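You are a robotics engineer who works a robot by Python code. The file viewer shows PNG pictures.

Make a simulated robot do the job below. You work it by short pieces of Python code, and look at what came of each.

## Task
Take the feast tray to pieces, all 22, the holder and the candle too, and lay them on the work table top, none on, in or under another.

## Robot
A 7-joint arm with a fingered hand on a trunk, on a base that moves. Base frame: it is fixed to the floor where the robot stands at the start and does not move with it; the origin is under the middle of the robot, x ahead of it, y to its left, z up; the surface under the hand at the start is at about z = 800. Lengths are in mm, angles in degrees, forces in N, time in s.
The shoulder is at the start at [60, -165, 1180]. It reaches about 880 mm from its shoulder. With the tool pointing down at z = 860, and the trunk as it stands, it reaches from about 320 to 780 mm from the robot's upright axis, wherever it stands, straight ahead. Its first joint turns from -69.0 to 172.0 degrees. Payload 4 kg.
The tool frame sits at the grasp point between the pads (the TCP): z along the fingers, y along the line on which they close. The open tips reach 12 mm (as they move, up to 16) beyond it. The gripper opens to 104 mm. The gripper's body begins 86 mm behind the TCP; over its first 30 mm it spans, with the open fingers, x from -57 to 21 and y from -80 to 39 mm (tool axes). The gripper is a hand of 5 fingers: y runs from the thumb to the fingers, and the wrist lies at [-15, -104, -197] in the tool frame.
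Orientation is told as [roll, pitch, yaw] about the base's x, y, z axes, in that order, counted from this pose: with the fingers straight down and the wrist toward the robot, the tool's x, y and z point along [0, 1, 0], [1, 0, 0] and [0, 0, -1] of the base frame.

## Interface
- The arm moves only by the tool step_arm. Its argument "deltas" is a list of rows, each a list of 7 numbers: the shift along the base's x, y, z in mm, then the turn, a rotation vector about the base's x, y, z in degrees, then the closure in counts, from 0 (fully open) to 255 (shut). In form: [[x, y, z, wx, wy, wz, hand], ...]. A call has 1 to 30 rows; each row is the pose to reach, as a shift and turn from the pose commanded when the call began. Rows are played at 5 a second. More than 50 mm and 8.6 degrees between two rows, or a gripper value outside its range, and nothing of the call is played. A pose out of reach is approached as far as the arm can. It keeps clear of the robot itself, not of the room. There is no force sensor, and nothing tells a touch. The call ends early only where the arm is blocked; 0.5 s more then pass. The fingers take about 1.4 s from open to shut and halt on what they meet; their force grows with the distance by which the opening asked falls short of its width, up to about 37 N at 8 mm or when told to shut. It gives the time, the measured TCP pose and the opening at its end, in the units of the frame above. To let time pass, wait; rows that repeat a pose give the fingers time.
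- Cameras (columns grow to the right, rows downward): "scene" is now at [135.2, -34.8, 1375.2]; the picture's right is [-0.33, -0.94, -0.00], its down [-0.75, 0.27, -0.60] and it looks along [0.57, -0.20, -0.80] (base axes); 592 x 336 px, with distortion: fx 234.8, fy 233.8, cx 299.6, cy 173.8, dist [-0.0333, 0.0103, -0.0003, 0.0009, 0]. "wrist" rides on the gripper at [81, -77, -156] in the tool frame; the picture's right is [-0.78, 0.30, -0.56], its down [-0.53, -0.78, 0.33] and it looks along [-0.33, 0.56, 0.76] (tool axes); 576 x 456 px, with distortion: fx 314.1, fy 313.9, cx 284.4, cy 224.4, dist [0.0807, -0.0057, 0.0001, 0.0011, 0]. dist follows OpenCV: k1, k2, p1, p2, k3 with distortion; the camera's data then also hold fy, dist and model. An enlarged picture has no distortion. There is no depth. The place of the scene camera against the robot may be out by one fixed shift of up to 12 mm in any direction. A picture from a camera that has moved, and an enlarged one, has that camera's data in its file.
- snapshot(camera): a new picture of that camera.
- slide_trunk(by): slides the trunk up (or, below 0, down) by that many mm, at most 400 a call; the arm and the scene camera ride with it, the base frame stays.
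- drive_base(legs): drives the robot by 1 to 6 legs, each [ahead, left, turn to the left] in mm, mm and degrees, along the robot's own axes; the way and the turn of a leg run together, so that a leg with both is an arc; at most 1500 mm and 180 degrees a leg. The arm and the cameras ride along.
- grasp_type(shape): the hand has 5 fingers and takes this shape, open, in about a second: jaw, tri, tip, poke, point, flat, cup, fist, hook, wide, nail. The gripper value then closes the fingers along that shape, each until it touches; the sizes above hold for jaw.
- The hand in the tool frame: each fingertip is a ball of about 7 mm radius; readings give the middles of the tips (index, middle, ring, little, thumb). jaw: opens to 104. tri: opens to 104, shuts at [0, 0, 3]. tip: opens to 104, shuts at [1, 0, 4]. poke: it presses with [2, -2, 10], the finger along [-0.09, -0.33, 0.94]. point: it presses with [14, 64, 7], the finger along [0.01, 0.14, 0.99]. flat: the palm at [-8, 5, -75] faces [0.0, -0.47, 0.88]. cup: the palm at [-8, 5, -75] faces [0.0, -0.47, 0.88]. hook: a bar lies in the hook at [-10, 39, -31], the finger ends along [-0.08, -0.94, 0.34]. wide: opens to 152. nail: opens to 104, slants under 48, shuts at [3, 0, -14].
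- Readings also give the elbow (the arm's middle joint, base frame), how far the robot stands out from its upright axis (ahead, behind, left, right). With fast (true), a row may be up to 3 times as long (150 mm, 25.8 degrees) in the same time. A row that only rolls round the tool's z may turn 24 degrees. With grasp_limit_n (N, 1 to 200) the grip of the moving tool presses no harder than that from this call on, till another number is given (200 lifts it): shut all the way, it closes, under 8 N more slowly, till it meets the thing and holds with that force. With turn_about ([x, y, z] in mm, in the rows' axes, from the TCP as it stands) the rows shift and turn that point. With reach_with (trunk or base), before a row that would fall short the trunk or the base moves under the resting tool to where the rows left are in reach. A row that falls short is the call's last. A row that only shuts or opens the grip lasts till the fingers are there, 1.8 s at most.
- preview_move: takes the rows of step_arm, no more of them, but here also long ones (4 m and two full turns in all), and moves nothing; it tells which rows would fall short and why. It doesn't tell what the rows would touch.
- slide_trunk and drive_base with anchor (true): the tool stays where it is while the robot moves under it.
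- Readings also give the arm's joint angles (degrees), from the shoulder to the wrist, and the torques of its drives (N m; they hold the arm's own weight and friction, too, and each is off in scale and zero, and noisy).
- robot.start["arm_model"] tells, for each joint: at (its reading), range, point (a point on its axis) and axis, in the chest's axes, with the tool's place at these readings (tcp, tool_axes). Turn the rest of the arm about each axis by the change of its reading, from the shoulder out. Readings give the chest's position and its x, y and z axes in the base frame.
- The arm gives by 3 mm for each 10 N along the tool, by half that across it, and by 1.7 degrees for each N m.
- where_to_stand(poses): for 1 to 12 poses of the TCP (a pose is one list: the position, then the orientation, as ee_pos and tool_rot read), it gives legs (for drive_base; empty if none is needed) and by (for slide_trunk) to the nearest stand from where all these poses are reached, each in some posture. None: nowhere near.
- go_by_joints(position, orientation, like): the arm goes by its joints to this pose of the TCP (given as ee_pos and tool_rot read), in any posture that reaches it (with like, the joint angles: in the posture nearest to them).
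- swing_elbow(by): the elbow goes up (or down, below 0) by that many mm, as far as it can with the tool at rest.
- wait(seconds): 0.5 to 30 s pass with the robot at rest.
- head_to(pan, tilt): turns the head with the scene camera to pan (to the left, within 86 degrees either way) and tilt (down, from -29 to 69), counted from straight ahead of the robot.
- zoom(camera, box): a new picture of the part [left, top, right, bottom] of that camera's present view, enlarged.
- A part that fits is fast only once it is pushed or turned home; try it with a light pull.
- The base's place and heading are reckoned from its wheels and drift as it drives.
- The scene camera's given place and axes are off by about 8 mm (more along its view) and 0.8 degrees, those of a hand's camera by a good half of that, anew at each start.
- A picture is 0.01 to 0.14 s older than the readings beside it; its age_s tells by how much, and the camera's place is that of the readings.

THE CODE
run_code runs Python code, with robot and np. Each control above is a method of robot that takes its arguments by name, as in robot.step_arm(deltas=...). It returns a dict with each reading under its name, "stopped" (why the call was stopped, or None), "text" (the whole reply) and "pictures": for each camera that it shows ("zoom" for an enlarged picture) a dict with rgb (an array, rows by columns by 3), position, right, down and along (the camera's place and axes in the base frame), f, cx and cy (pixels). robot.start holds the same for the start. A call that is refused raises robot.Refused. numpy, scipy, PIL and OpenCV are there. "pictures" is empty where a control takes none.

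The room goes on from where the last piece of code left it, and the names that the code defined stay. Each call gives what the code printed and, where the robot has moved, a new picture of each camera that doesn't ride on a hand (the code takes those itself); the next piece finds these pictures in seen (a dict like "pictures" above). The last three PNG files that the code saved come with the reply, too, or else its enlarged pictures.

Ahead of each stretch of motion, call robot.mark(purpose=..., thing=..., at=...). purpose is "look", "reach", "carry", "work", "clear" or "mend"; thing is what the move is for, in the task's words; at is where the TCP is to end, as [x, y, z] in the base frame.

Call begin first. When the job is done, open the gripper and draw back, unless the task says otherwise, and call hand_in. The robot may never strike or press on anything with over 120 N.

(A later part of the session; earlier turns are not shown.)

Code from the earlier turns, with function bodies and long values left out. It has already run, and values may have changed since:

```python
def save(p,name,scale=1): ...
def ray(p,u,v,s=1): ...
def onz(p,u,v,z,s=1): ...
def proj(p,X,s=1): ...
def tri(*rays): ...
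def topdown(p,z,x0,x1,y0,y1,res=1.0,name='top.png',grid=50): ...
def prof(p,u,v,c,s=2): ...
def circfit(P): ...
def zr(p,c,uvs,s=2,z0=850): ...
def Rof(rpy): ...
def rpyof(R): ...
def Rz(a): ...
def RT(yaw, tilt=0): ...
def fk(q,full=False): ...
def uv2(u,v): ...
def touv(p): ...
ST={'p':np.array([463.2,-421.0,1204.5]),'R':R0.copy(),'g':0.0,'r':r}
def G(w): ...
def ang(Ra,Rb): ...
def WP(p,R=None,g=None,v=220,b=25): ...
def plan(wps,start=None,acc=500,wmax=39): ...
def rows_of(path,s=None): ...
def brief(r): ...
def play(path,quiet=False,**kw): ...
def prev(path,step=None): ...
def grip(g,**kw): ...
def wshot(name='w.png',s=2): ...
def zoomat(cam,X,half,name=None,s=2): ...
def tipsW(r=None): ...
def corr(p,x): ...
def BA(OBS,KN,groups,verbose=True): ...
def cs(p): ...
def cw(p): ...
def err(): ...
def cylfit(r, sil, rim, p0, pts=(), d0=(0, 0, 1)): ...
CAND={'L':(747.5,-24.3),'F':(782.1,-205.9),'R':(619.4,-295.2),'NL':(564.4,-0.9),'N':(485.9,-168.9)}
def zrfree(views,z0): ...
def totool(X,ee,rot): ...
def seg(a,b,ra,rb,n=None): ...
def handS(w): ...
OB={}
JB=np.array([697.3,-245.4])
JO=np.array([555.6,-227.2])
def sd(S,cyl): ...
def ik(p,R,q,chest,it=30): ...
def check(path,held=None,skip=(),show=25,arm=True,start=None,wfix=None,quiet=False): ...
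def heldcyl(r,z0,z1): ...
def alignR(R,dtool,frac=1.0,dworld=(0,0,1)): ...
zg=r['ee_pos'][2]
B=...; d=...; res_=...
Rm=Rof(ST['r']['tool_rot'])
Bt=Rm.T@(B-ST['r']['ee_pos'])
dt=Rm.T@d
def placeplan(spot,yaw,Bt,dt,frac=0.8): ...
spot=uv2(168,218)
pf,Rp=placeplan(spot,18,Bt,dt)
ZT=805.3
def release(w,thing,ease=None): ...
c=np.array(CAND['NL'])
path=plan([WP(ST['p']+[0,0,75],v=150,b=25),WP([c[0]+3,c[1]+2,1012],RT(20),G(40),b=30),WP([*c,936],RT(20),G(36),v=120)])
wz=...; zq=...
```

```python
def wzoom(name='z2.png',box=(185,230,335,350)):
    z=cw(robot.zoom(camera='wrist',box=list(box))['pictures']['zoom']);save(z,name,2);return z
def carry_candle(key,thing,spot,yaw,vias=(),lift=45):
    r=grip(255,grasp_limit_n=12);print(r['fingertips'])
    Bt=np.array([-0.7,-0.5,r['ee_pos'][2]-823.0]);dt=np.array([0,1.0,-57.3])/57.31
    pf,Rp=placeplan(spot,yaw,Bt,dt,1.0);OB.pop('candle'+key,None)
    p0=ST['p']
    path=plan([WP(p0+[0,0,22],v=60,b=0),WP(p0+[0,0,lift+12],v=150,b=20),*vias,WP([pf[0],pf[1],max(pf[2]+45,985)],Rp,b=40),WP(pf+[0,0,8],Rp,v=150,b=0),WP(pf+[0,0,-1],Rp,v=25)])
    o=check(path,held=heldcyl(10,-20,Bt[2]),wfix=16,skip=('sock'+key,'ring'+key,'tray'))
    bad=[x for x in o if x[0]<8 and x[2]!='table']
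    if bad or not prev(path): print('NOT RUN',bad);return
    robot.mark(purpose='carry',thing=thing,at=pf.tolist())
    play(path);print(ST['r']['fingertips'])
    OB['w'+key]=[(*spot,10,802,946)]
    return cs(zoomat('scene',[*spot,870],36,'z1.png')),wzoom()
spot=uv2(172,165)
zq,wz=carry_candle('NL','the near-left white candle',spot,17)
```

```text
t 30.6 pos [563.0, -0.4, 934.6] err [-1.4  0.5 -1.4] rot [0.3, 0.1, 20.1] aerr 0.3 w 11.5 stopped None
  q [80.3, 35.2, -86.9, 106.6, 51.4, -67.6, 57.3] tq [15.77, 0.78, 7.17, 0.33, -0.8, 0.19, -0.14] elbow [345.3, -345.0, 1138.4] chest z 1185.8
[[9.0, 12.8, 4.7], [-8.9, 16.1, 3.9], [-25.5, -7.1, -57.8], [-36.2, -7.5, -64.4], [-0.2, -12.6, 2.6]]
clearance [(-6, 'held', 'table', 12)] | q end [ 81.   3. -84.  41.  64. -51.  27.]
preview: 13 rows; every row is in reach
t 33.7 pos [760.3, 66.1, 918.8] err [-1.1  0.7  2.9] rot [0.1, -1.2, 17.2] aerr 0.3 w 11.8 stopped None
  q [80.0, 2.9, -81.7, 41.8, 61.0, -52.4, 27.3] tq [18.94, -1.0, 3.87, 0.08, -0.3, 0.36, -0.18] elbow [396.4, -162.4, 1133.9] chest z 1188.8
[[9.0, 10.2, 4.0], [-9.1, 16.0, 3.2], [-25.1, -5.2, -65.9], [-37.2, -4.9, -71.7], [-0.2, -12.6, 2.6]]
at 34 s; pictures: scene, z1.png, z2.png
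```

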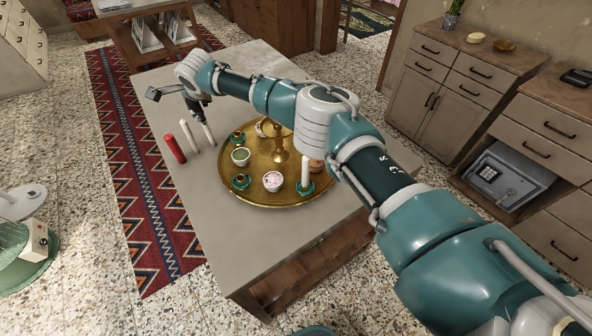

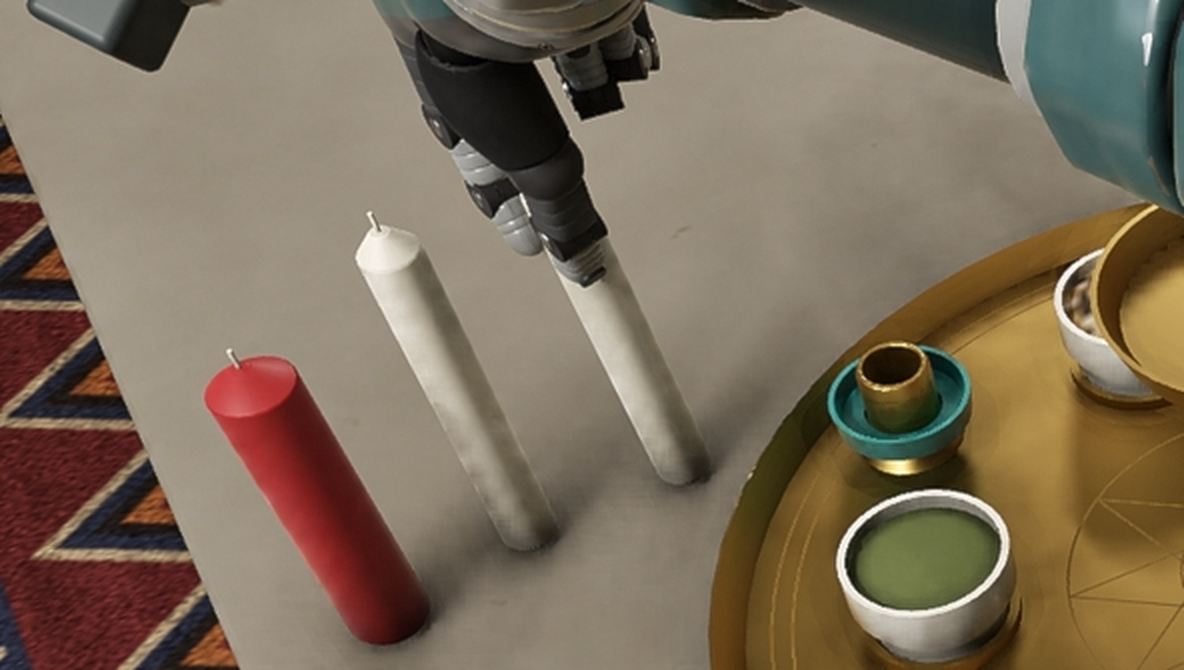

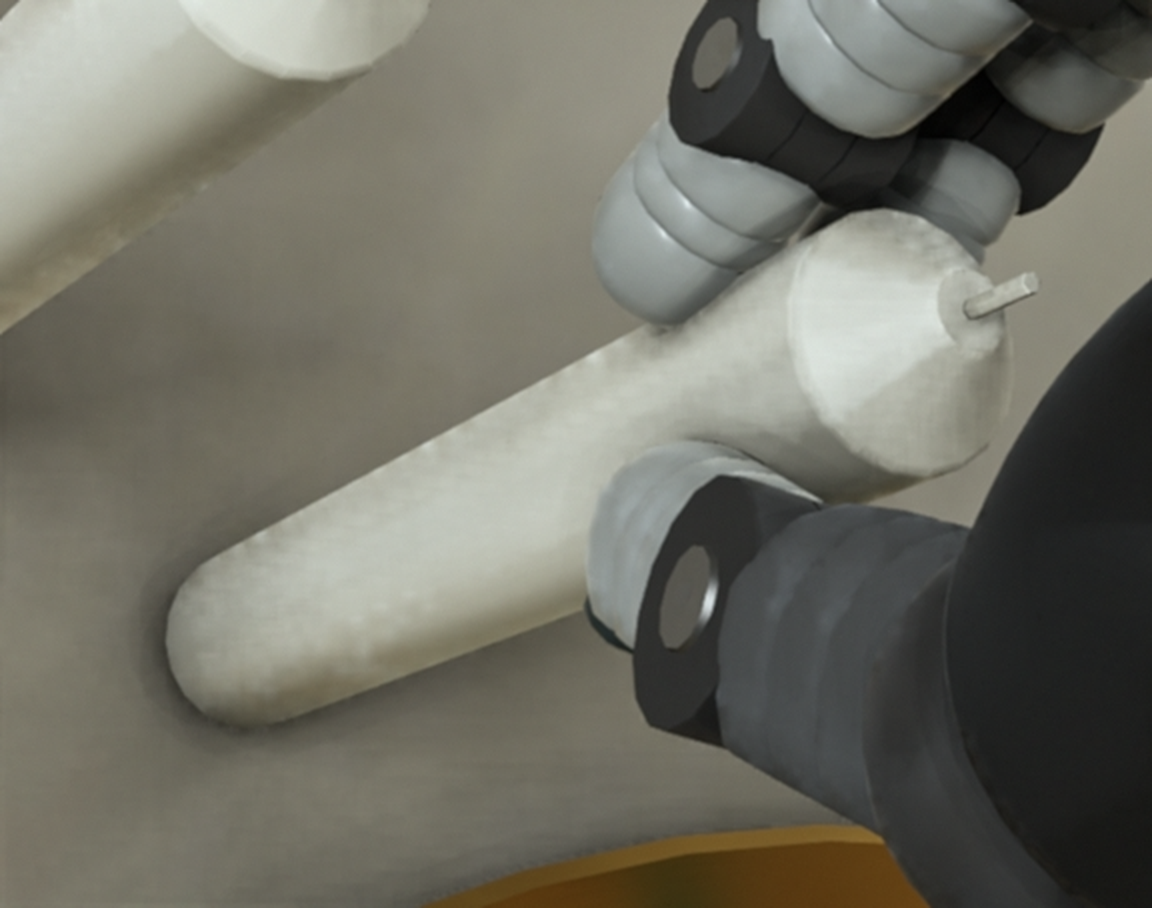

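```python
B,d,res_=cylfit(10,[(zq,565,292),(zq,657,472),(zq,615,250),(zq,709,455),(wz,210,558),(wz,630,333),(wz,290,719),(wz,580,610),(wz,950,474)],[(zq,685,485),(wz,166,635),(wz,195,706),(wz,180,588)],[*spot,806],pts=[(wz,1031,284)])
print(B,d*57.3,res_)
```

```text
[761.6  59.  806. ] [-0.5  2.7 57.2] [ 0.3  0.2  0.3 -0.7 -0.1 -0.2  0.2 -0.1 -0.1  0.   0.3 -0.4 -0.2 -0.3]
at 34 s; pictures: none, as the robot has not moved
```

```python
def straighten(B,d,frac=0.9):
    Rc=alignR(np.eye(3),d,frac);pm=np.array(ST['r']['ee_pos']);e=err()
    p=B+Rc@(pm-B)-e+[0,0,np.clip(e[2]-1,0,4)]
    play([(ST['p']*0.4+p*0.6,alignR(np.eye(3),d,frac*0.6)@ST['R'],ST['g']),(p,Rc@ST['R'],ST['g'])])
straighten(B,d)
release(38,'the near-left white candle',0);OB['wNL']=[(*B[:2],10,802,946)]
def reach_candle(key,thing,yaw,vias=(),up=75,zin=1012):
    c=np.array(CAND[key])+(RT(yaw)@[-1.5,1.5,0])[:2]
    path=plan([WP(ST['p']+[0,0,up],v=150,b=25),*vias,WP([*c,zin],RT(yaw),G(40),b=30),WP([*c,936],RT(yaw),G(36),v=120)])
    o=check(path);bad=[x for x in o if x[0]<8 and x[3]>2 and x[2]!='candle'+key]
    if bad or not prev(path): print('NOT RUN',bad);return None,None
    robot.mark(purpose='reach',thing=thing,at=[*c,936])
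    play(path)
    return cs(zoomat('scene',[650,-20,900],70,'z1.png')),wzoom()
zq,wz=reach_candle('N','the nearest white candle',5,vias=[WP([590,-50,1035],RT(12),b=80)])
```

```text
t 34.6 pos [762.2, 61.8, 919.7] err [-0.1  1.2  1.7] rot [2.5, -1.4, 17.2] aerr 0.3 w 10.6 stopped None
  q [79.4, 4.3, -80.2, 42.5, 62.6, -51.6, 26.1] tq [20.26, -0.41, 4.46, 0.74, -0.33, 0.5, -0.13] elbow [392.2, -172.2, 1129.0] chest z 1188.7
clearance [(6, 'thumb', 'candleN', 15), (7, 'thumb', 'wNL', 0), (7, 'tuck', 'sprigO', 14), (8, 'palm', 'sprigO', 14), (9, 'tuck', 'candleN', 15), (9, 'tuck', 'wNL', 0), (11, 'fing', 'candleN', 15), (11, 'fing', 'wNL', 0), (24, 'fing', 'sprigO', 14)] | q end [ 74.  66. -83. 127.  48. -68.  63.]
NOT RUN [(7, 'tuck', 'sprigO', 14)]
at 36 s; pictures: scene
```

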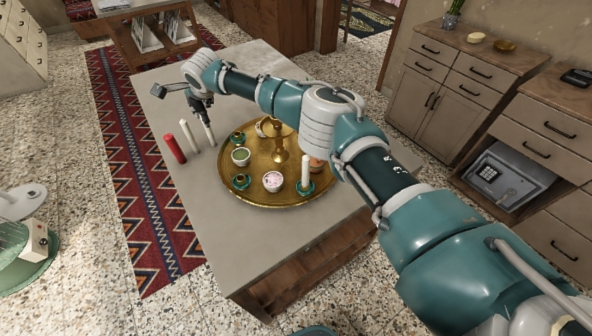

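```python
def clear_at(p,R,w,skip=(),held=None):
    H=handS(w);best=(1e9,)
    for k,v in H.items():
        Sx=np.c_[v[:,:3]@R.T+p,v[:,3]]
        for n,cy in OB.items():
            if n in skip: continue
            dv=min(sd(Sx,c) for c in cy)
            if dv<best[0]: best=(round(float(dv)),k,n)
        dv=(Sx[:,2]-Sx[:,3]).min()-ZT
        if dv<best[0] and 'table' not in skip: best=(round(float(dv)),k,'table')
    return best
for key in ['N','R','F']:
    print(key,[(y,clear_at(np.r_[CAND[key],936],RT(y),36,skip=('candle'+key,))) for y in range(-75,80,15)])
print('sprigs, side grasp')
for k,c in (('O',JO),('B',JB)):
    for t in (45,60):
        print(k,t,[(y,clear_at(np.r_[c,930],RT(y,t),30,skip=('sprig'+k,'jug'+k,'candleN'))) for y in range(-90,61,15)])
```

```text
N [(-75, (23, 'fing', 'sprigO')), (-60, (21, 'fing', 'sprigO')), (-45, (22, 'fing', 'sprigO')), (-30, (21, 'fing', 'sprigO')), (-15, (21, 'fing', 'sprigO')), (0, (12, 'tuck', 'sprigO')), (15, (6, 'tuck', 'sprigO')), (30, (7, 'tuck', 'sprigO')), (45, (10, 'palm', 'sprigO')), (60, (7, 'palm', 'sprigO')), (75, (0, 'palm', 'sprigO'))]
R [(-75, (-15, 'palm', 'sprigO')), (-60, (-17, 'palm', 'sprigO')), (-45, (-14, 'palm', 'sprigO')), (-30, (-4, 'palm', 'sprigO')), (-15, (8, 'palm', 'sprigO')), (0, (21, 'palm', 'sprigO')), (15, (22, 'fing', 'sprigB')), (30, (24, 'fing', 'sprigB')), (45, (22, 'fing', 'sprigB')), (60, (21, 'palm', 'sprigB')), (75, (12, 'tuck', 'sprigB'))]
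F [(-75, (13, 'palm', 'sprigB')), (-60, (11, 'palm', 'sprigB')), (-45, (5, 'palm', 'sprigB')), (-30, (-4, 'palm', 'sprigB')), (-15, (-10, 'palm', 'sprigB')), (0, (-16, 'palm', 'sprigB')), (15, (-17, 'palm', 'sprigB')), (30, (-12, 'palm', 'sprigB')), (45, (-2, 'palm', 'sprigB')), (60, (11, 'palm', 'sprigB')), (75, (22, 'cam', 'sprigB'))]
sprigs, side grasp
O 45 [(-90, (45, 'thumb', 'dish')), (-75, (50, 'thumb', 'dish')), (-60, (49, 'fing', 'candleR')), (-45, (41, 'fing', 'candleR')), (-30, (36, 'fing', 'candleR')), (-15, (27, 'fing', 'candleR')), (0, (17, 'fing', 'candleR')), (15, (-1, 'tuck', 'candleR')), (30, (-15, 'tuck', 'candleR')), (45, (-9, 'palm', 'candleR')), (60, (-3, 'palm', 'candleR'))]
O 60 [(-90, (45, 'thumb', 'dish')), (-75, (50, 'thumb', 'dish')), (-60, (52, 'fing', 'candleR')), (-45, (44, 'fing', 'candleR')), (-30, (35, 'fing', 'candleR')), (-15, (26, 'fing', 'candleR')), (0, (14, 'fing', 'candleR')), (15, (-3, 'fing', 'candleR')), (30, (-19, 'palm', 'candleR')), (45, (-17, 'palm', 'candleR')), (60, (-13, 'palm', 'candleR'))]
B 45 [(-90, (-10, 'palm', 'sprigO')), (-75, (-44, 'palm', 'sprigO')), (-60, (-55, 'palm', 'sprigO')), (-45, (-20, 'palm', 'sprigO')), (-30, (4, 'palm', 'candleR')), (-15, (2, 'thumb', 'candleR')), (0, (6, 'thumb', 'candleR')), (15, (18, 'thumb', 'candleR')), (30, (32, 'thumb', 'candleR')), (45, (34, 'fing', 'candleF')), (60, (25, 'fing', 'candleF'))]
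B 60 [(-90, (-18, 'palm', 'sprigO')), (-75, (-47, 'palm', 'sprigO')), (-60, (-41, 'palm', 'sprigO')), (-45, (-15, 'palm', 'candleR')), (-30, (-13, 'thumb', 'candleR')), (-15, (-15, 'thumb', 'candleR')), (0, (2, 'thumb', 'candleR')), (15, (20, 'thumb', 'candleR')), (30, (36, 'thumb', 'candleR')), (45, (34, 'fing', 'candleF')), (60, (24, 'fing', 'candleF'))]
at 36 s; pictures: none, as the robot has not moved
```

```python
zq,wz=reach_candle('N','the nearest white candle',-15,vias=[WP([590,-50,1035],RT(0),b=80)])
```

```text
clearance [(6, 'thumb', 'candleN', 15), (7, 'thumb', 'wNL', 0), (9, 'tuck', 'candleN', 15), (9, 'tuck', 'wNL', 0), (11, 'fing', 'candleN', 15), (11, 'fing', 'wNL', 0), (17, 'fing', 'sprigO', 12), (19, 'tuck', 'sprigO', 11), (20, 'palm', 'sprigO', 15)] | q end [ 76.  60. -86. 128.  43. -84.  86.]
preview: 16 rows; every row is in reach
t 39.9 pos [485.3, -169.1, 935.2] err [-1.7  1.6 -0.8] rot [0.0, -0.1, -14.9] aerr 0.1 w 38.2 stopped None
  q [75.0, 59.1, -84.7, 128.5, 42.1, -85.5, 86.0] tq [11.84, 1.5, 6.47, 0.41, -0.97, 0.01, -0.05] elbow [247.5, -447.5, 1145.5] chest z 1191.9
at 40 s; pictures: scene, z1.png, z2.png
```

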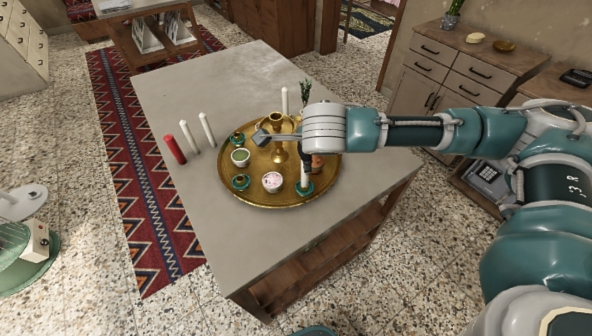

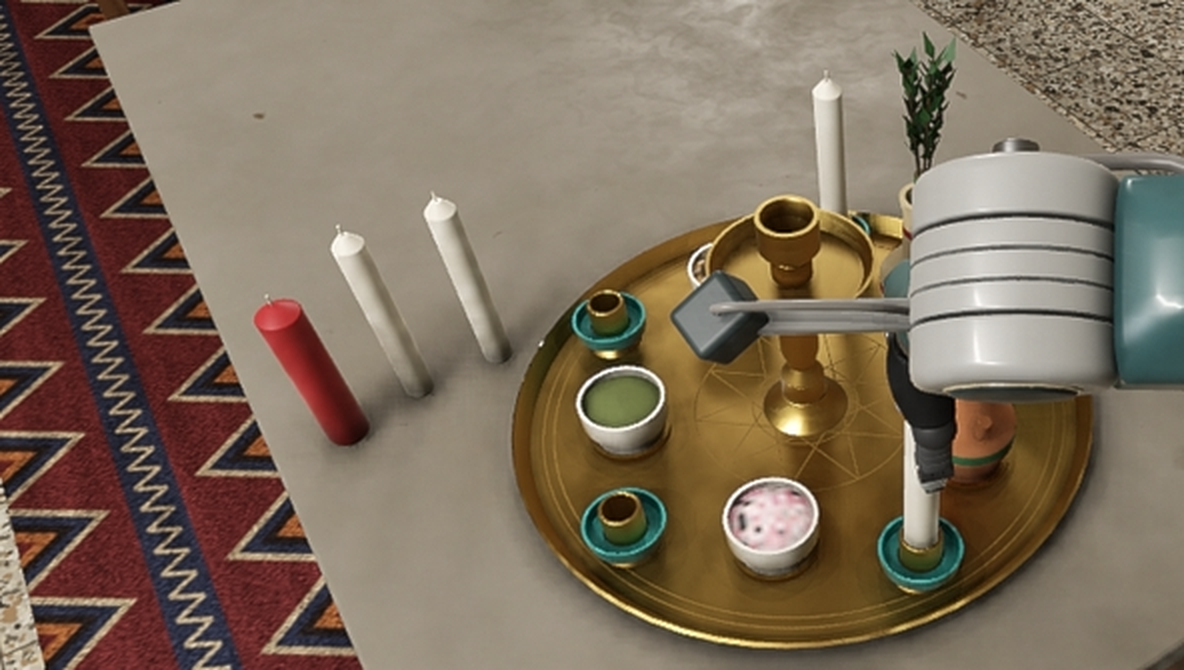

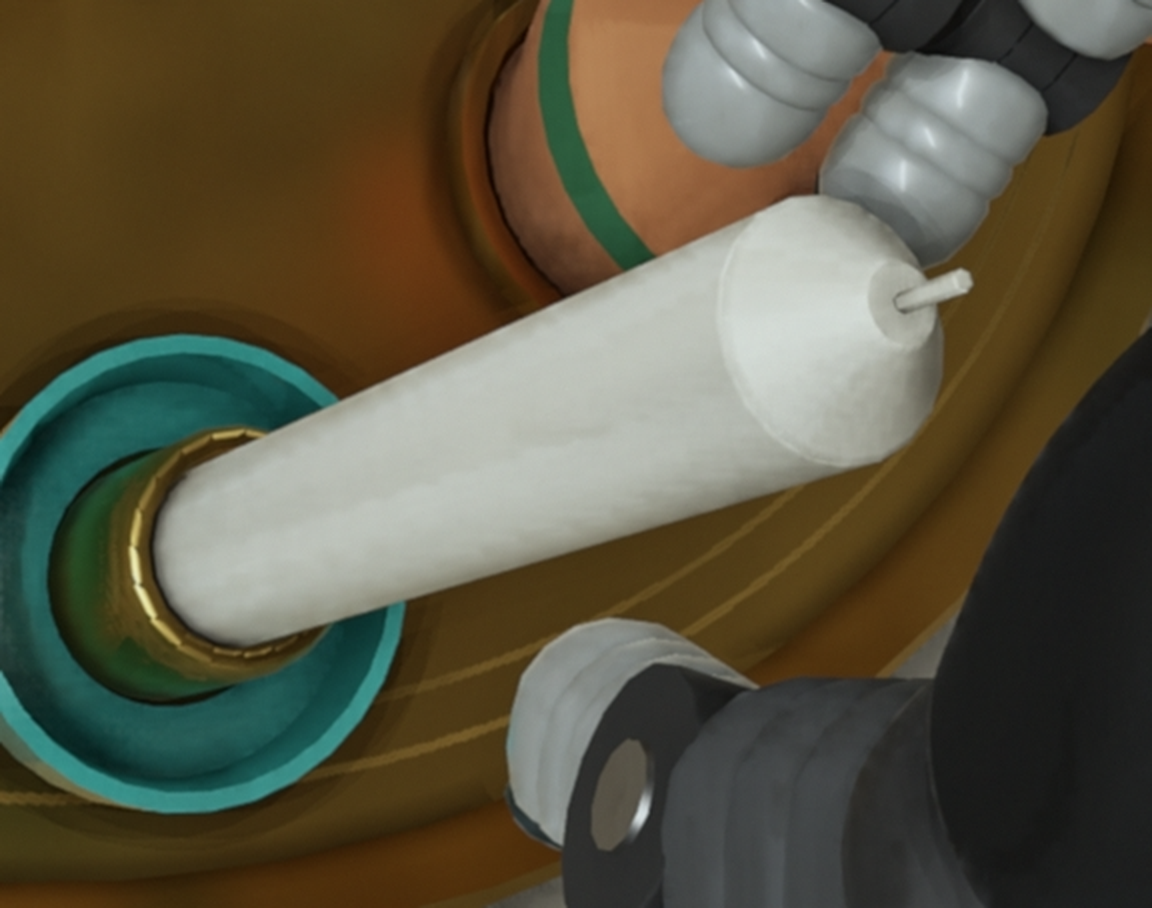

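```python
spot=uv2(92,278)
zq,wz=carry_candle('N','the nearest white candle',spot,25,vias=[WP([530,-10,1000],RT(8),b=80)])
```

```text
t 41.4 pos [485.6, -169.2, 935.3] err [-1.4  1.5 -0.7] rot [0.0, -0.1, -14.9] aerr 0.1 w 15.6 stopped None
  q [75.0, 59.1, -84.7, 128.5, 42.1, -85.5, 86.0] tq [11.21, 1.24, 6.45, 0.3, -0.98, 0.15, -0.05] elbow [247.5, -447.5, 1145.5] chest z 1191.9
[[7.9, 15.7, 3.2], [-8.6, 13.0, 4.5], [-25.3, -6.5, -58.0], [-35.6, -9.4, -64.4], [2.1, -14.8, 2.8]]
clearance [(-6, 'held', 'table', 16), (20, 'palm', 'sprigO', 1), (21, 'fing', 'red', 16), (21, 'tuck', 'sprigO', 0), (23, 'fing', 'sprigO', 2)] | q end [ 78.   6. -86.  68.  53. -59.  44.]
preview: 17 rows; every row is in reach
t 45.3 pos [653.4, 155.1, 918.7] err [-1.3  1.7  2.1] rot [0.2, -1.1, 24.8] aerr 0.3 w 14.8 stopped None
  q [79.5, 5.6, -86.3, 68.6, 53.1, -59.5, 45.5] tq [17.18, -1.03, 5.51, -0.1, -0.5, 0.28, -0.18] elbow [398.0, -179.2, 1125.6] chest z 1188.5
[[9.3, 14.6, 2.9], [-8.8, 11.8, 3.9], [-25.5, -5.2, -65.3], [-36.9, -6.4, -70.6], [-0.4, -13.0, 2.4]]
at 45 s; pictures: scene, z1.png, z2.png
```

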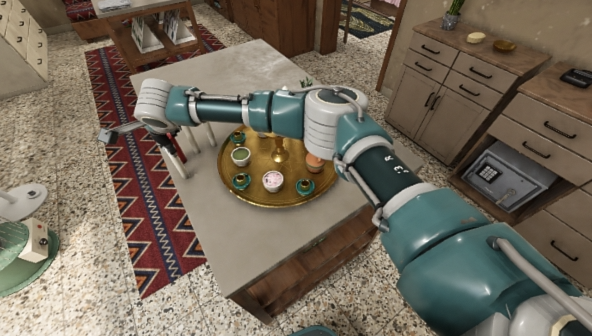

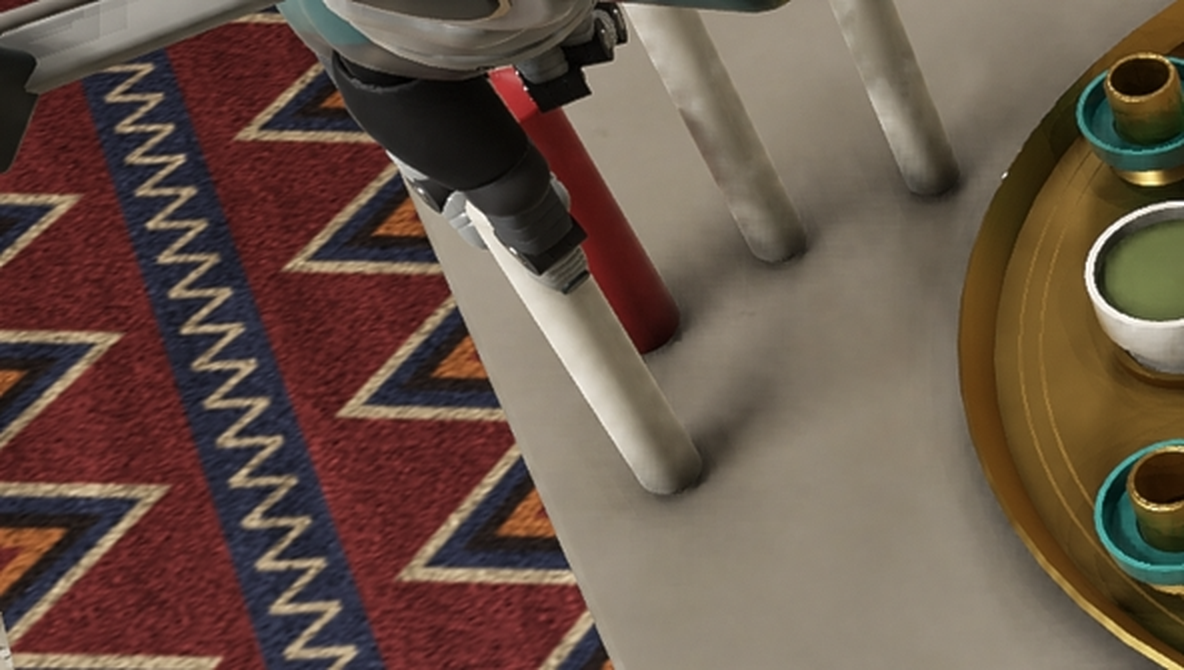

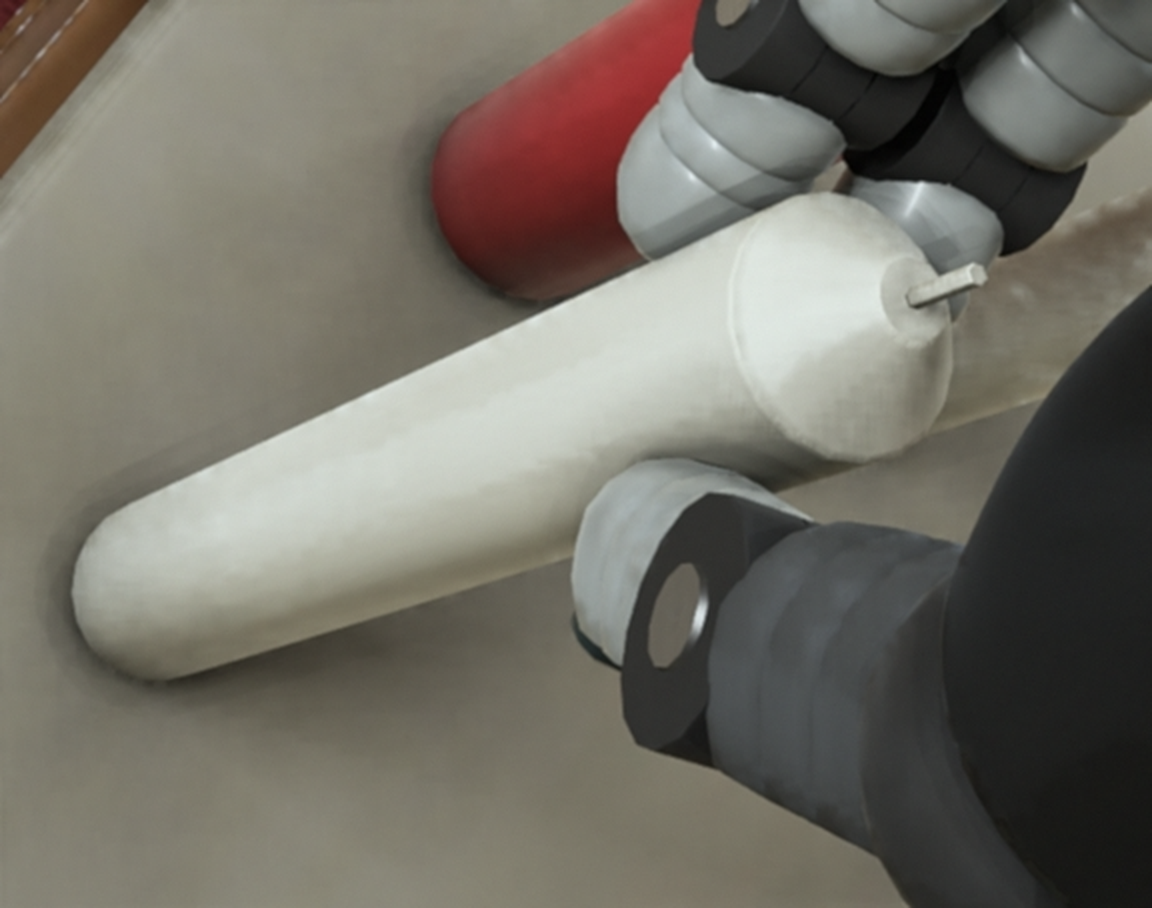

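```python
B,d,res_=cylfit(10,[(zq,500,268),(zq,640,483),(zq,600,297),(zq,700,460),(wz,125,508),(wz,740,220),(wz,180,678),(wz,570,557),(wz,880,460)],[(zq,672,494),(wz,72,595),(wz,100,660),(wz,88,543)],[*spot,806],pts=[(wz,978,275)])
print(B,d*57.3,res_)
for yaw,t in [(-45,60),(-30,60),(-15,60)]:
    path=plan([WP(ST['p']+[0,0,80]),WP([500,-120,1090],RT(0,20)),WP([490,-290,1010],RT(yaw,t)),WP([*JO,927],RT(yaw,t)),WP([*JO,1060]),WP([*uv2(-192,-245),900],RT(15,-30)),WP([*uv2(-192,-245),815])])
    print(yaw,t);prev(path)
```

```text
[649.2 158.8 808. ] [ 0.6 -0.6 57.3] [-0.3 -0.5 -0.5 -0.1 -0.1 -0.1 -0.3 -0.1 -0.1 -0.2 -0.2  0.3  0.2 -0.1]
-45 60
preview: 40 rows; every row is in reach
-30 60
preview: 38 rows; every row is in reach
-15 60
preview: 37 rows; every row is in reach
at 45 s; pictures: scene
```

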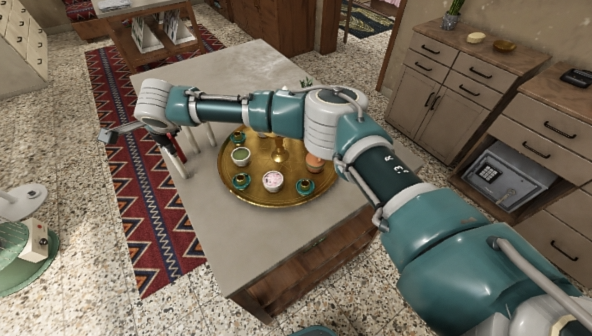

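```python
OB['wN']=[(*B[:2],10,802,946)]
E_=uv2(75,-235);print(E_,[(y,clear_at(np.r_[E_,917],RT(y),38,skip=('candleR',))) for y in range(-45,50,15)])
OB['wR']=[(*E_,10,802,946)]
print([(y,clear_at(np.r_[JB,926],RT(y,60),30,skip=('sprigB','jugB','candleR','sprigO'))) for y in range(-45,16,10)]);del OB['wR']
release(38,'the nearest white candle')
zq,wz=reach_candle('R','the right white candle',15,vias=[WP([635,-90,1100],RT(20),b=70),WP([621,-280,1105],RT(15),b=50)],zin=1040)
```

```text
[ 773.5 -346.3] [(-45, (2, 'palm', 'sprigB')), (-30, (13, 'cam', 'sprigB')), (-15, (3, 'cam', 'sprigB')), (0, (3, 'cam', 'sprigB')), (15, (10, 'cam', 'sprigB')), (30, (32, 'cam', 'sprigB')), (45, (58, 'cam', 'sprigB'))]
[(-45, (33, 'thumb', 'dish')), (-35, (39, 'thumb', 'dish')), (-25, (42, 'thumb', 'dish')), (-15, (45, 'thumb', 'dish')), (-5, (38, 'palm', 'wR')), (5, (21, 'palm', 'wR')), (15, (6, 'palm', 'wR'))]
clearance [(6, 'thumb', 'candleR', 20), (7, 'thumb', 'wN', 1), (9, 'tuck', 'candleR', 20), (11, 'fing', 'candleR', 20), (12, 'fing', 'wN', 0), (14, 'fing', 'red', 0), (15, 'tuck', 'wN', 0), (19, 'fing', 'sprigB', 17), (23, 'cam', 'sprigO', 20)] | q end [ 74.  63. -77.  89.  75. -52.  13.]
preview: 21 rows; every row is in reach
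t 51.7 pos [621.2, -295.6, 935.0] err [-0.   0.7 -1. ] rot [0.1, 0.2, 15.2] aerr 0.3 w 35.7 stopped None
  q [73.4, 62.8, -76.2, 90.2, 73.9, -53.0, 14.2] tq [13.76, 3.03, 7.77, -0.02, -0.37, 0.79, -0.15] elbow [225.3, -458.3, 1145.5] chest z 1187.0
at 52 s; pictures: scene, z1.png, z2.png
```

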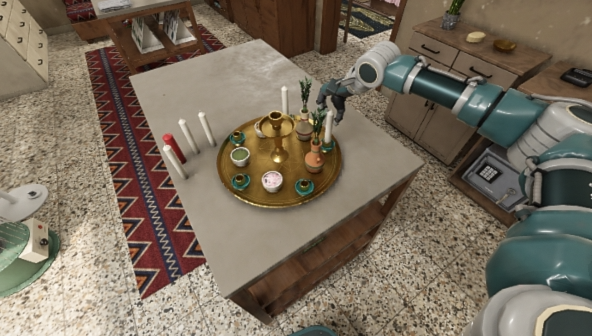

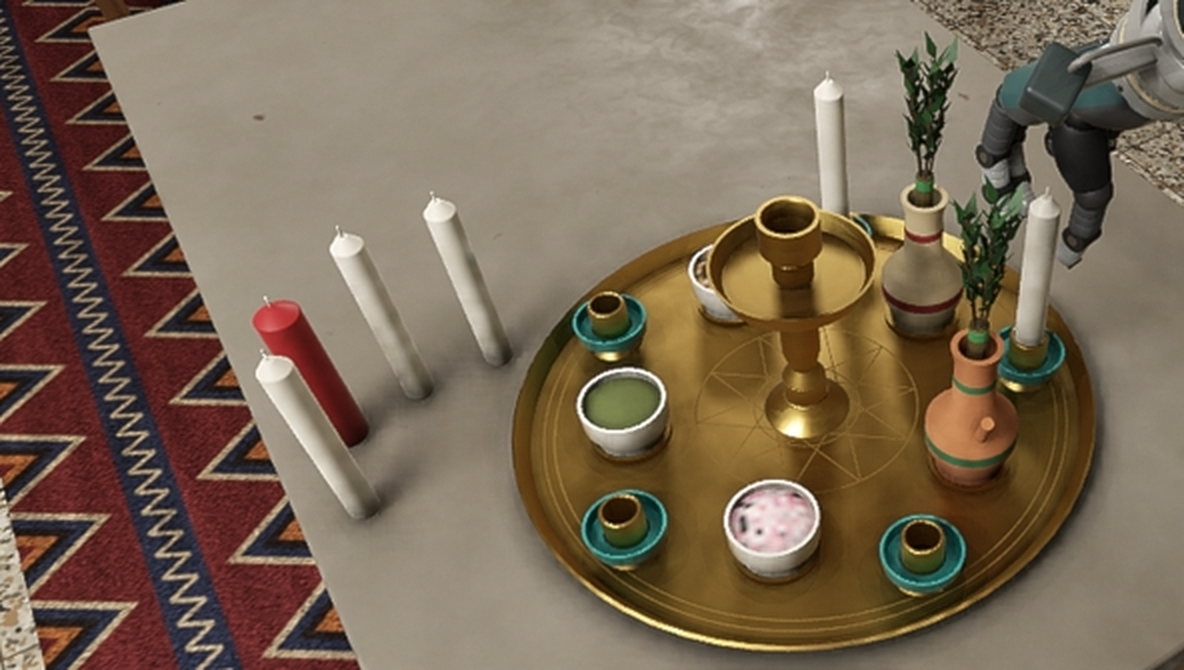

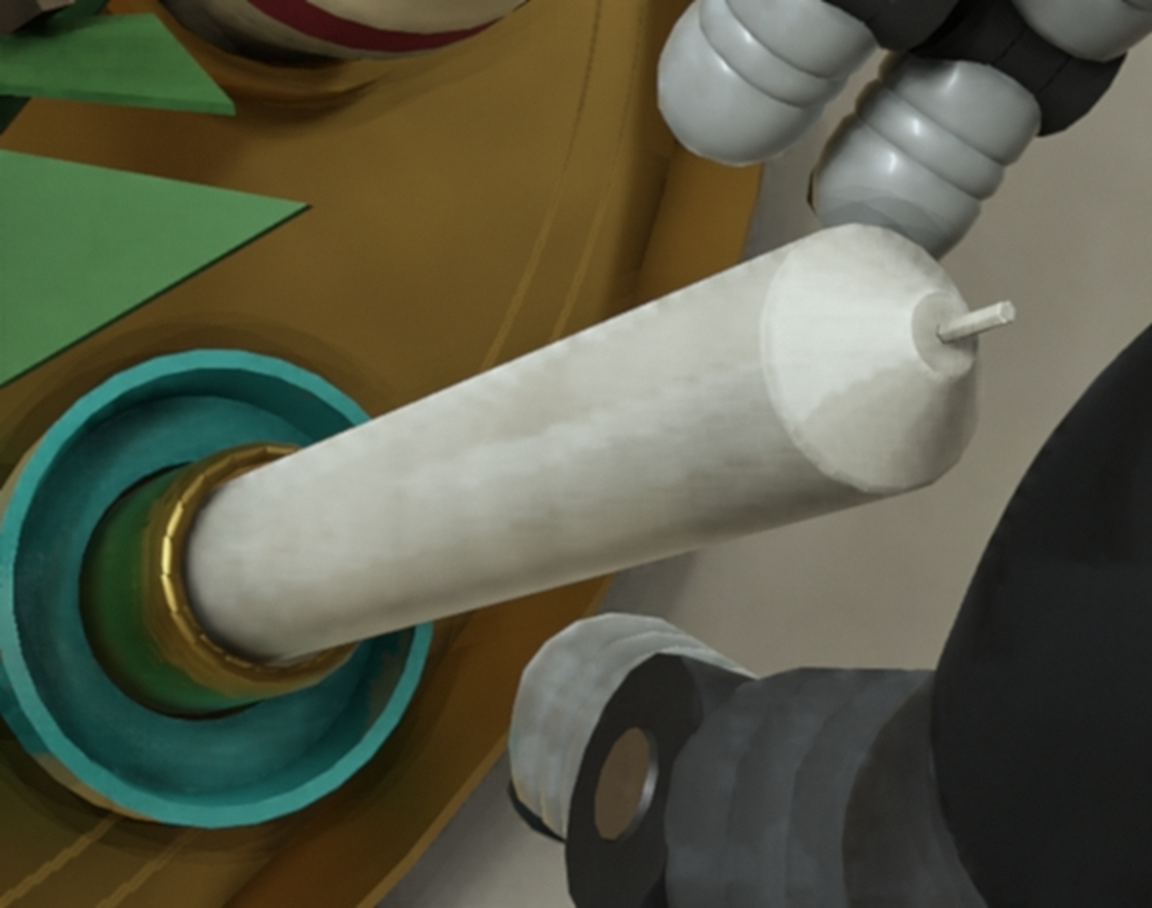

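```python
_handS=handS
def handS(w):
    S=_handS(w);S['cam']=np.array([[86,-85,-167,25.]]+seg((81,-88,-175),(10,-88,-175),14,14));return S
spot=uv2(70,-240)
zq,wz=carry_candle('R','the right white candle',spot,-5,vias=[WP([665,-358,1000],RT(10),b=50)])
```

```text
t 53.0 pos [621.2, -294.6, 936.0] err [-0.   1.7  0. ] rot [0.1, 0.1, 15.2] aerr 0.2 w 10.8 stopped None
  q [73.4, 62.8, -76.2, 90.2, 73.9, -52.9, 14.2] tq [13.46, 3.9, 7.48, 0.39, -0.34, 0.55, -0.12] elbow [225.3, -458.3, 1145.5] chest z 1187.0
[[8.7, 10.5, 3.7], [-8.4, 14.7, 4.9], [-25.1, -7.3, -56.3], [-36.1, -9.1, -63.7], [0.0, -13.2, 2.8]]
clearance [(-6, 'held', 'table', 11), (16, 'cam', 'sprigB', 11)] | q end [ 78.  37. -76.  40.  72. -49.  10.]
preview: 12 rows; every row is in reach
t 55.9 pos [767.8, -351.3, 919.6] err [-0.8  0.4  2.3] rot [0.2, -1.1, -4.8] aerr 0.3 w 11.5 stopped None
  q [77.8, 37.7, -76.0, 42.9, 71.4, -49.6, 11.9] tq [17.72, 1.29, 4.13, 0.05, -0.26, 0.41, -0.19] elbow [332.2, -360.8, 1137.2] chest z 1190.4
[[9.4, 10.1, 4.9], [-9.2, 14.4, 4.2], [-24.7, -3.6, -66.4], [-37.4, -5.5, -70.5], [0.6, -14.1, 3.1]]
at 56 s; pictures: scene, z1.png, z2.png
```

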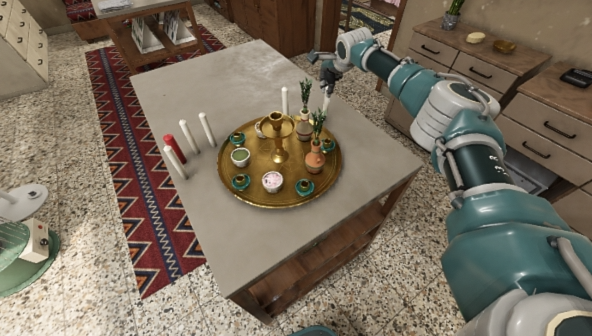

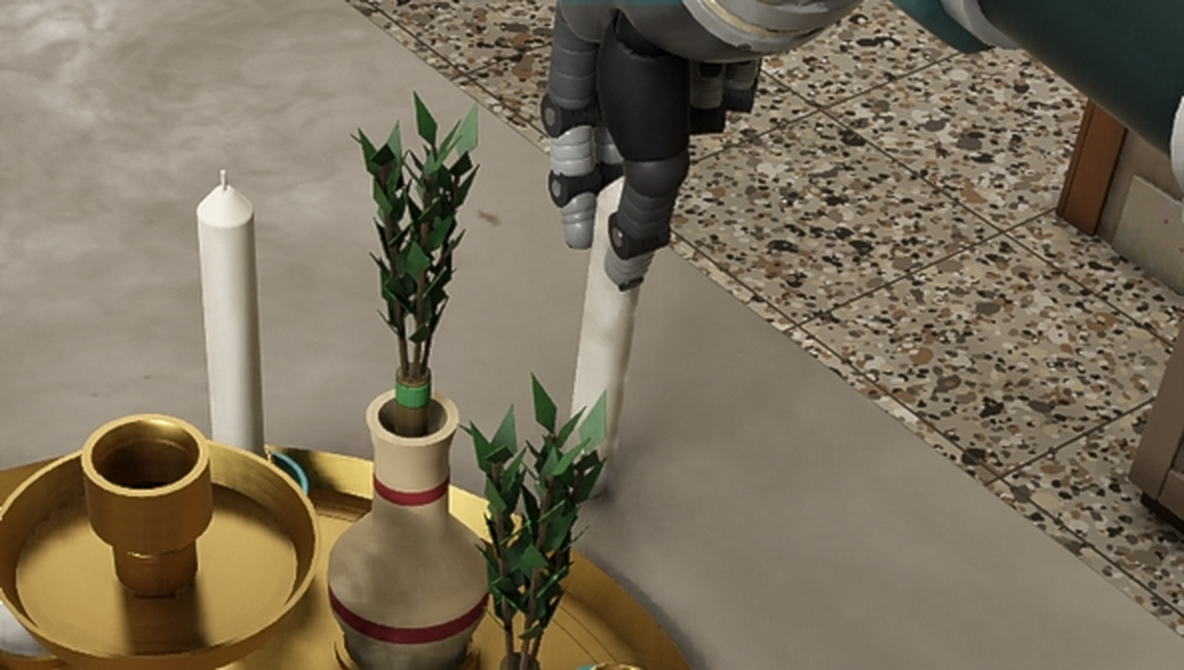

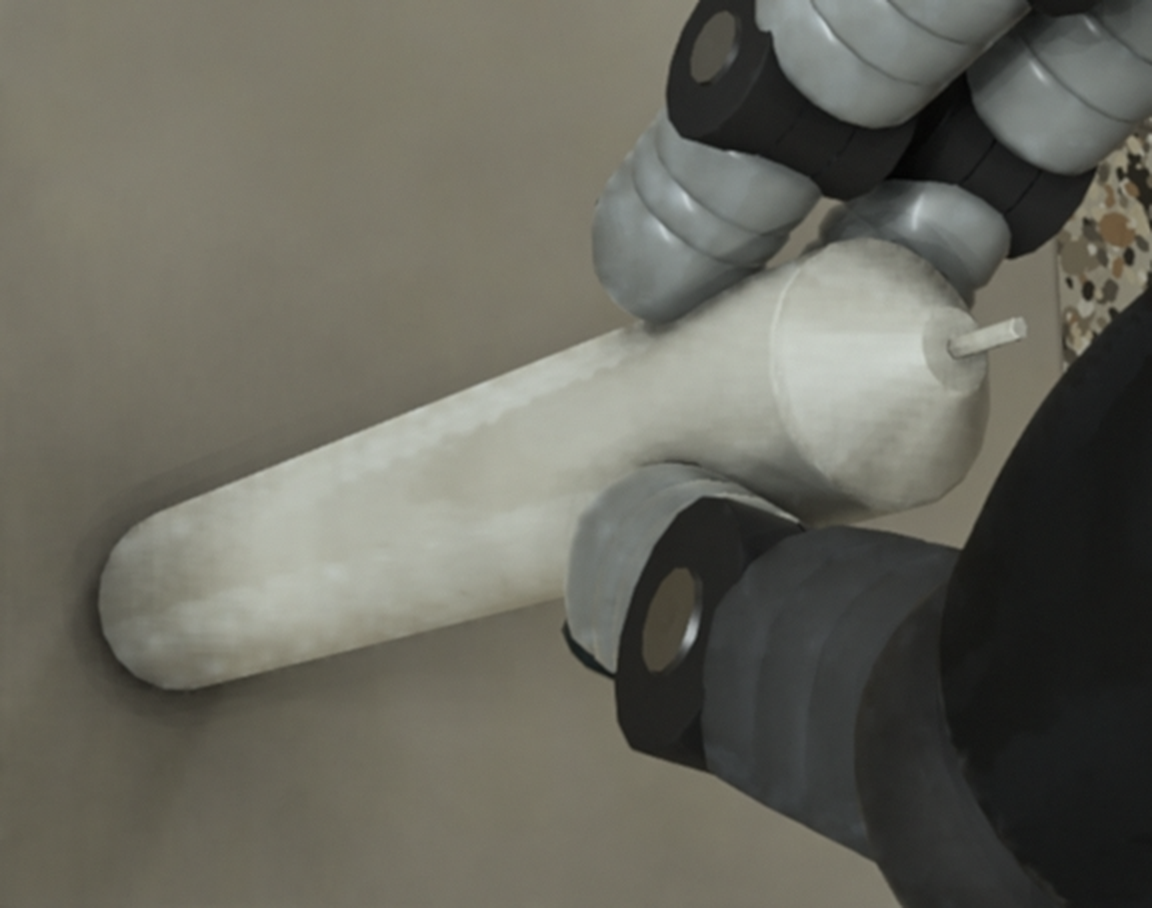

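```python
B,d,res_=cylfit(10,[(zq,590,260),(zq,571,400),(zq,638,300),(zq,621,420),(wz,160,512),(wz,630,326),(wz,200,688),(wz,560,597),(wz,915,507)],[(wz,98,600),(wz,125,667),(wz,113,548)],[*spot,806],pts=[(wz,1020,328)])
print(B,d*57.3,res_)
lean=np.degrees(np.arccos(d[2]))
if lean>2.4: straighten(B,d)
release(38,'the right white candle');OB['wR']=[(*B[:2],10,802,946)]
Rg=RT(-30,60);pg=np.r_[JO,925.5];pre=pg-Rg[:,2]*95
path=plan([WP(ST['p']+[0,0,65],v=150,b=25),WP([680,-385,1000],RT(-12,15),b=60),WP([560,-365,995],RT(-25,45),b=50),WP(pre,Rg,G(60))])
print(pre);o=check(path);print(clear_at(pre,Rg,104))
if not [x for x in o if x[0]<10 and x[2]!='wR'] and prev(path):
    robot.mark(purpose='reach',thing='the sprig in the orange jug',at=pg.tolist())
    play(path)
    r=robot.grasp_type(shape='tip');ST['g']=0;ST['r']=r;brief(r);print(r['fingertips'])
    wq=cw(wshot());zq=cs(zoomat('scene',[530,-270,940],55,'z1.png'))
```

```text
[ 769.2 -349.3  798. ] [-0.7 -1.6 57.3] [-0.   0.3  0.   0.5  0.2  0.1  0.2  0.1  0.   0.  -0.  -0.   0.1]
[ 514.5 -298.4  973. ]
clearance [(9, 'thumb', 'wR', 1), (10, 'fing', 'wR', 1), (11, 'tuck', 'wR', 0), (20, 'cam', 'sprigB', 0)] | q end [  90.   94. -115.  116.    8.   -5.  144.]
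(64, 'fing', 'sprigO')
preview: 13 rows; every row is in reach
t 60.8 pos [514.0, -296.7, 974.8] err [-0.5  1.8  1.8] rot [60.0, -0.1, -30.1] aerr 0.1 w 59.7 stopped None
  q [83.1, 93.7, -106.8, 117.3, 11.3, -6.8, 140.9] tq [5.47, 1.05, 7.34, 0.14, -0.29, 0.41, -0.22] elbow [56.3, -507.1, 1183.2] chest z 1186.2
t 61.7 pos [514.2, -296.9, 974.6] err [-0.3  1.6  1.6] rot [59.9, 0.0, -30.0] aerr 0.1 w 93.7 stopped None
  q [82.9, 93.7, -106.6, 117.2, 11.6, -6.7, 140.6] tq [5.41, 1.49, 7.05, 0.28, -0.36, 0.31, -0.16] elbow [56.3, -507.1, 1183.2] chest z 1186.2
[[0.2, 57.9, 2.4], [-9.1, -4.2, -44.7], [-25.7, -6.8, -55.7], [-36.4, -8.1, -61.4], [1.1, -59.0, 1.3]]
at 64 s; pictures: scene, w.png, z1.png
```

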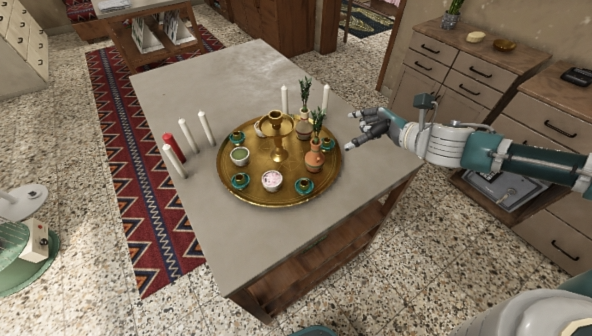

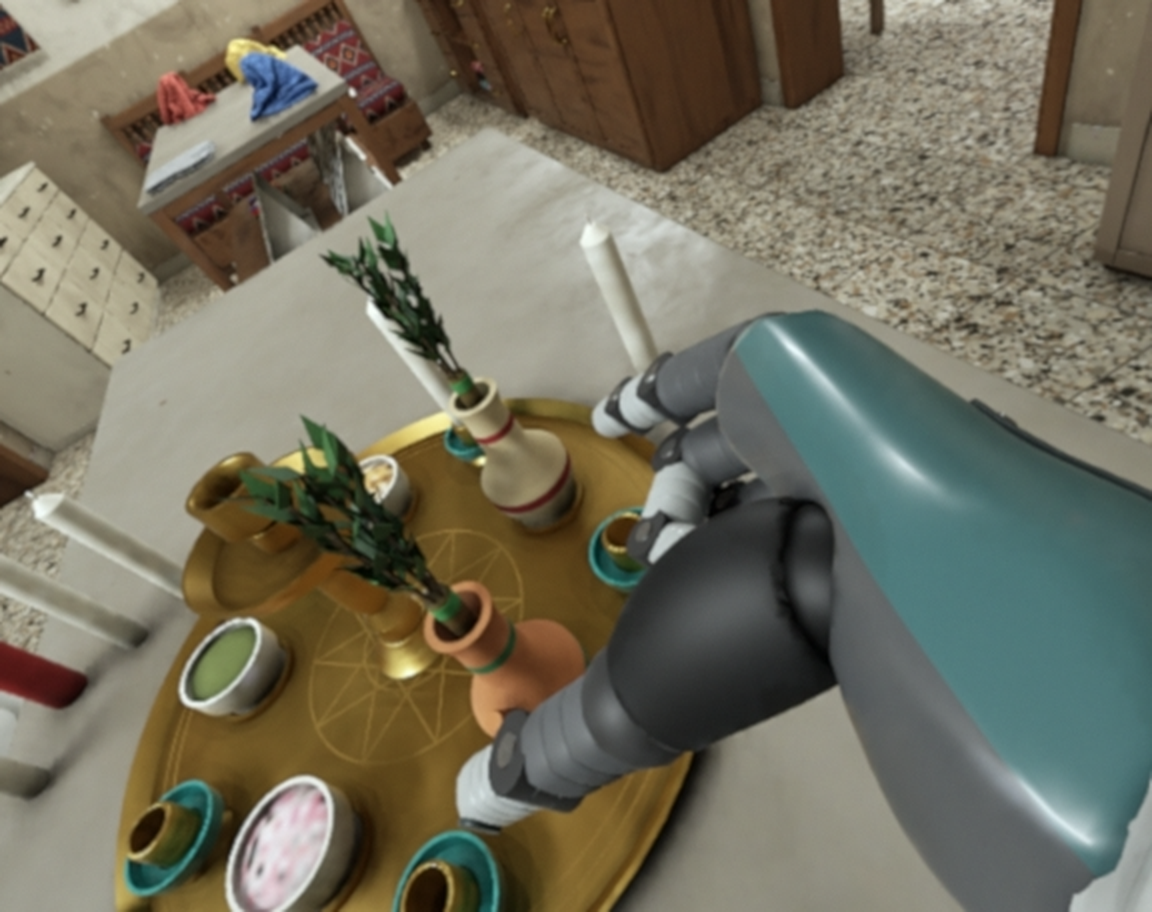

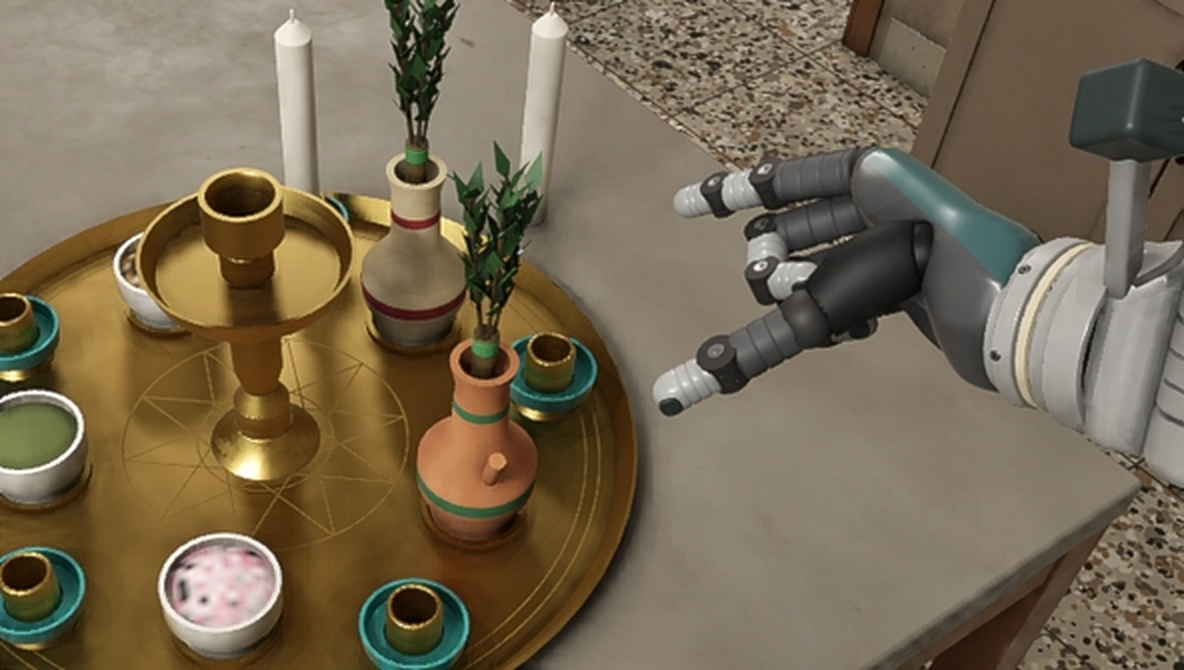

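```python
wz=wzoom('z2.png',(180,170,290,340));zq=cs(robot.zoom(camera='scene',box=[290,95,340,160])['pictures']['zoom']);save(zq,'z1.png',2)
print(proj(wz,[[*JO,925.5],[*JB,925.5]],2),proj(zq,[[*JO,925.5],[*JB,925.5]],2))
```

```text
[[500.4 713.6]
 [551.  121.1]] [[603.4 460.1]
 [487.  133.4]]
at 67 s; pictures: z2.png, z1.png
```

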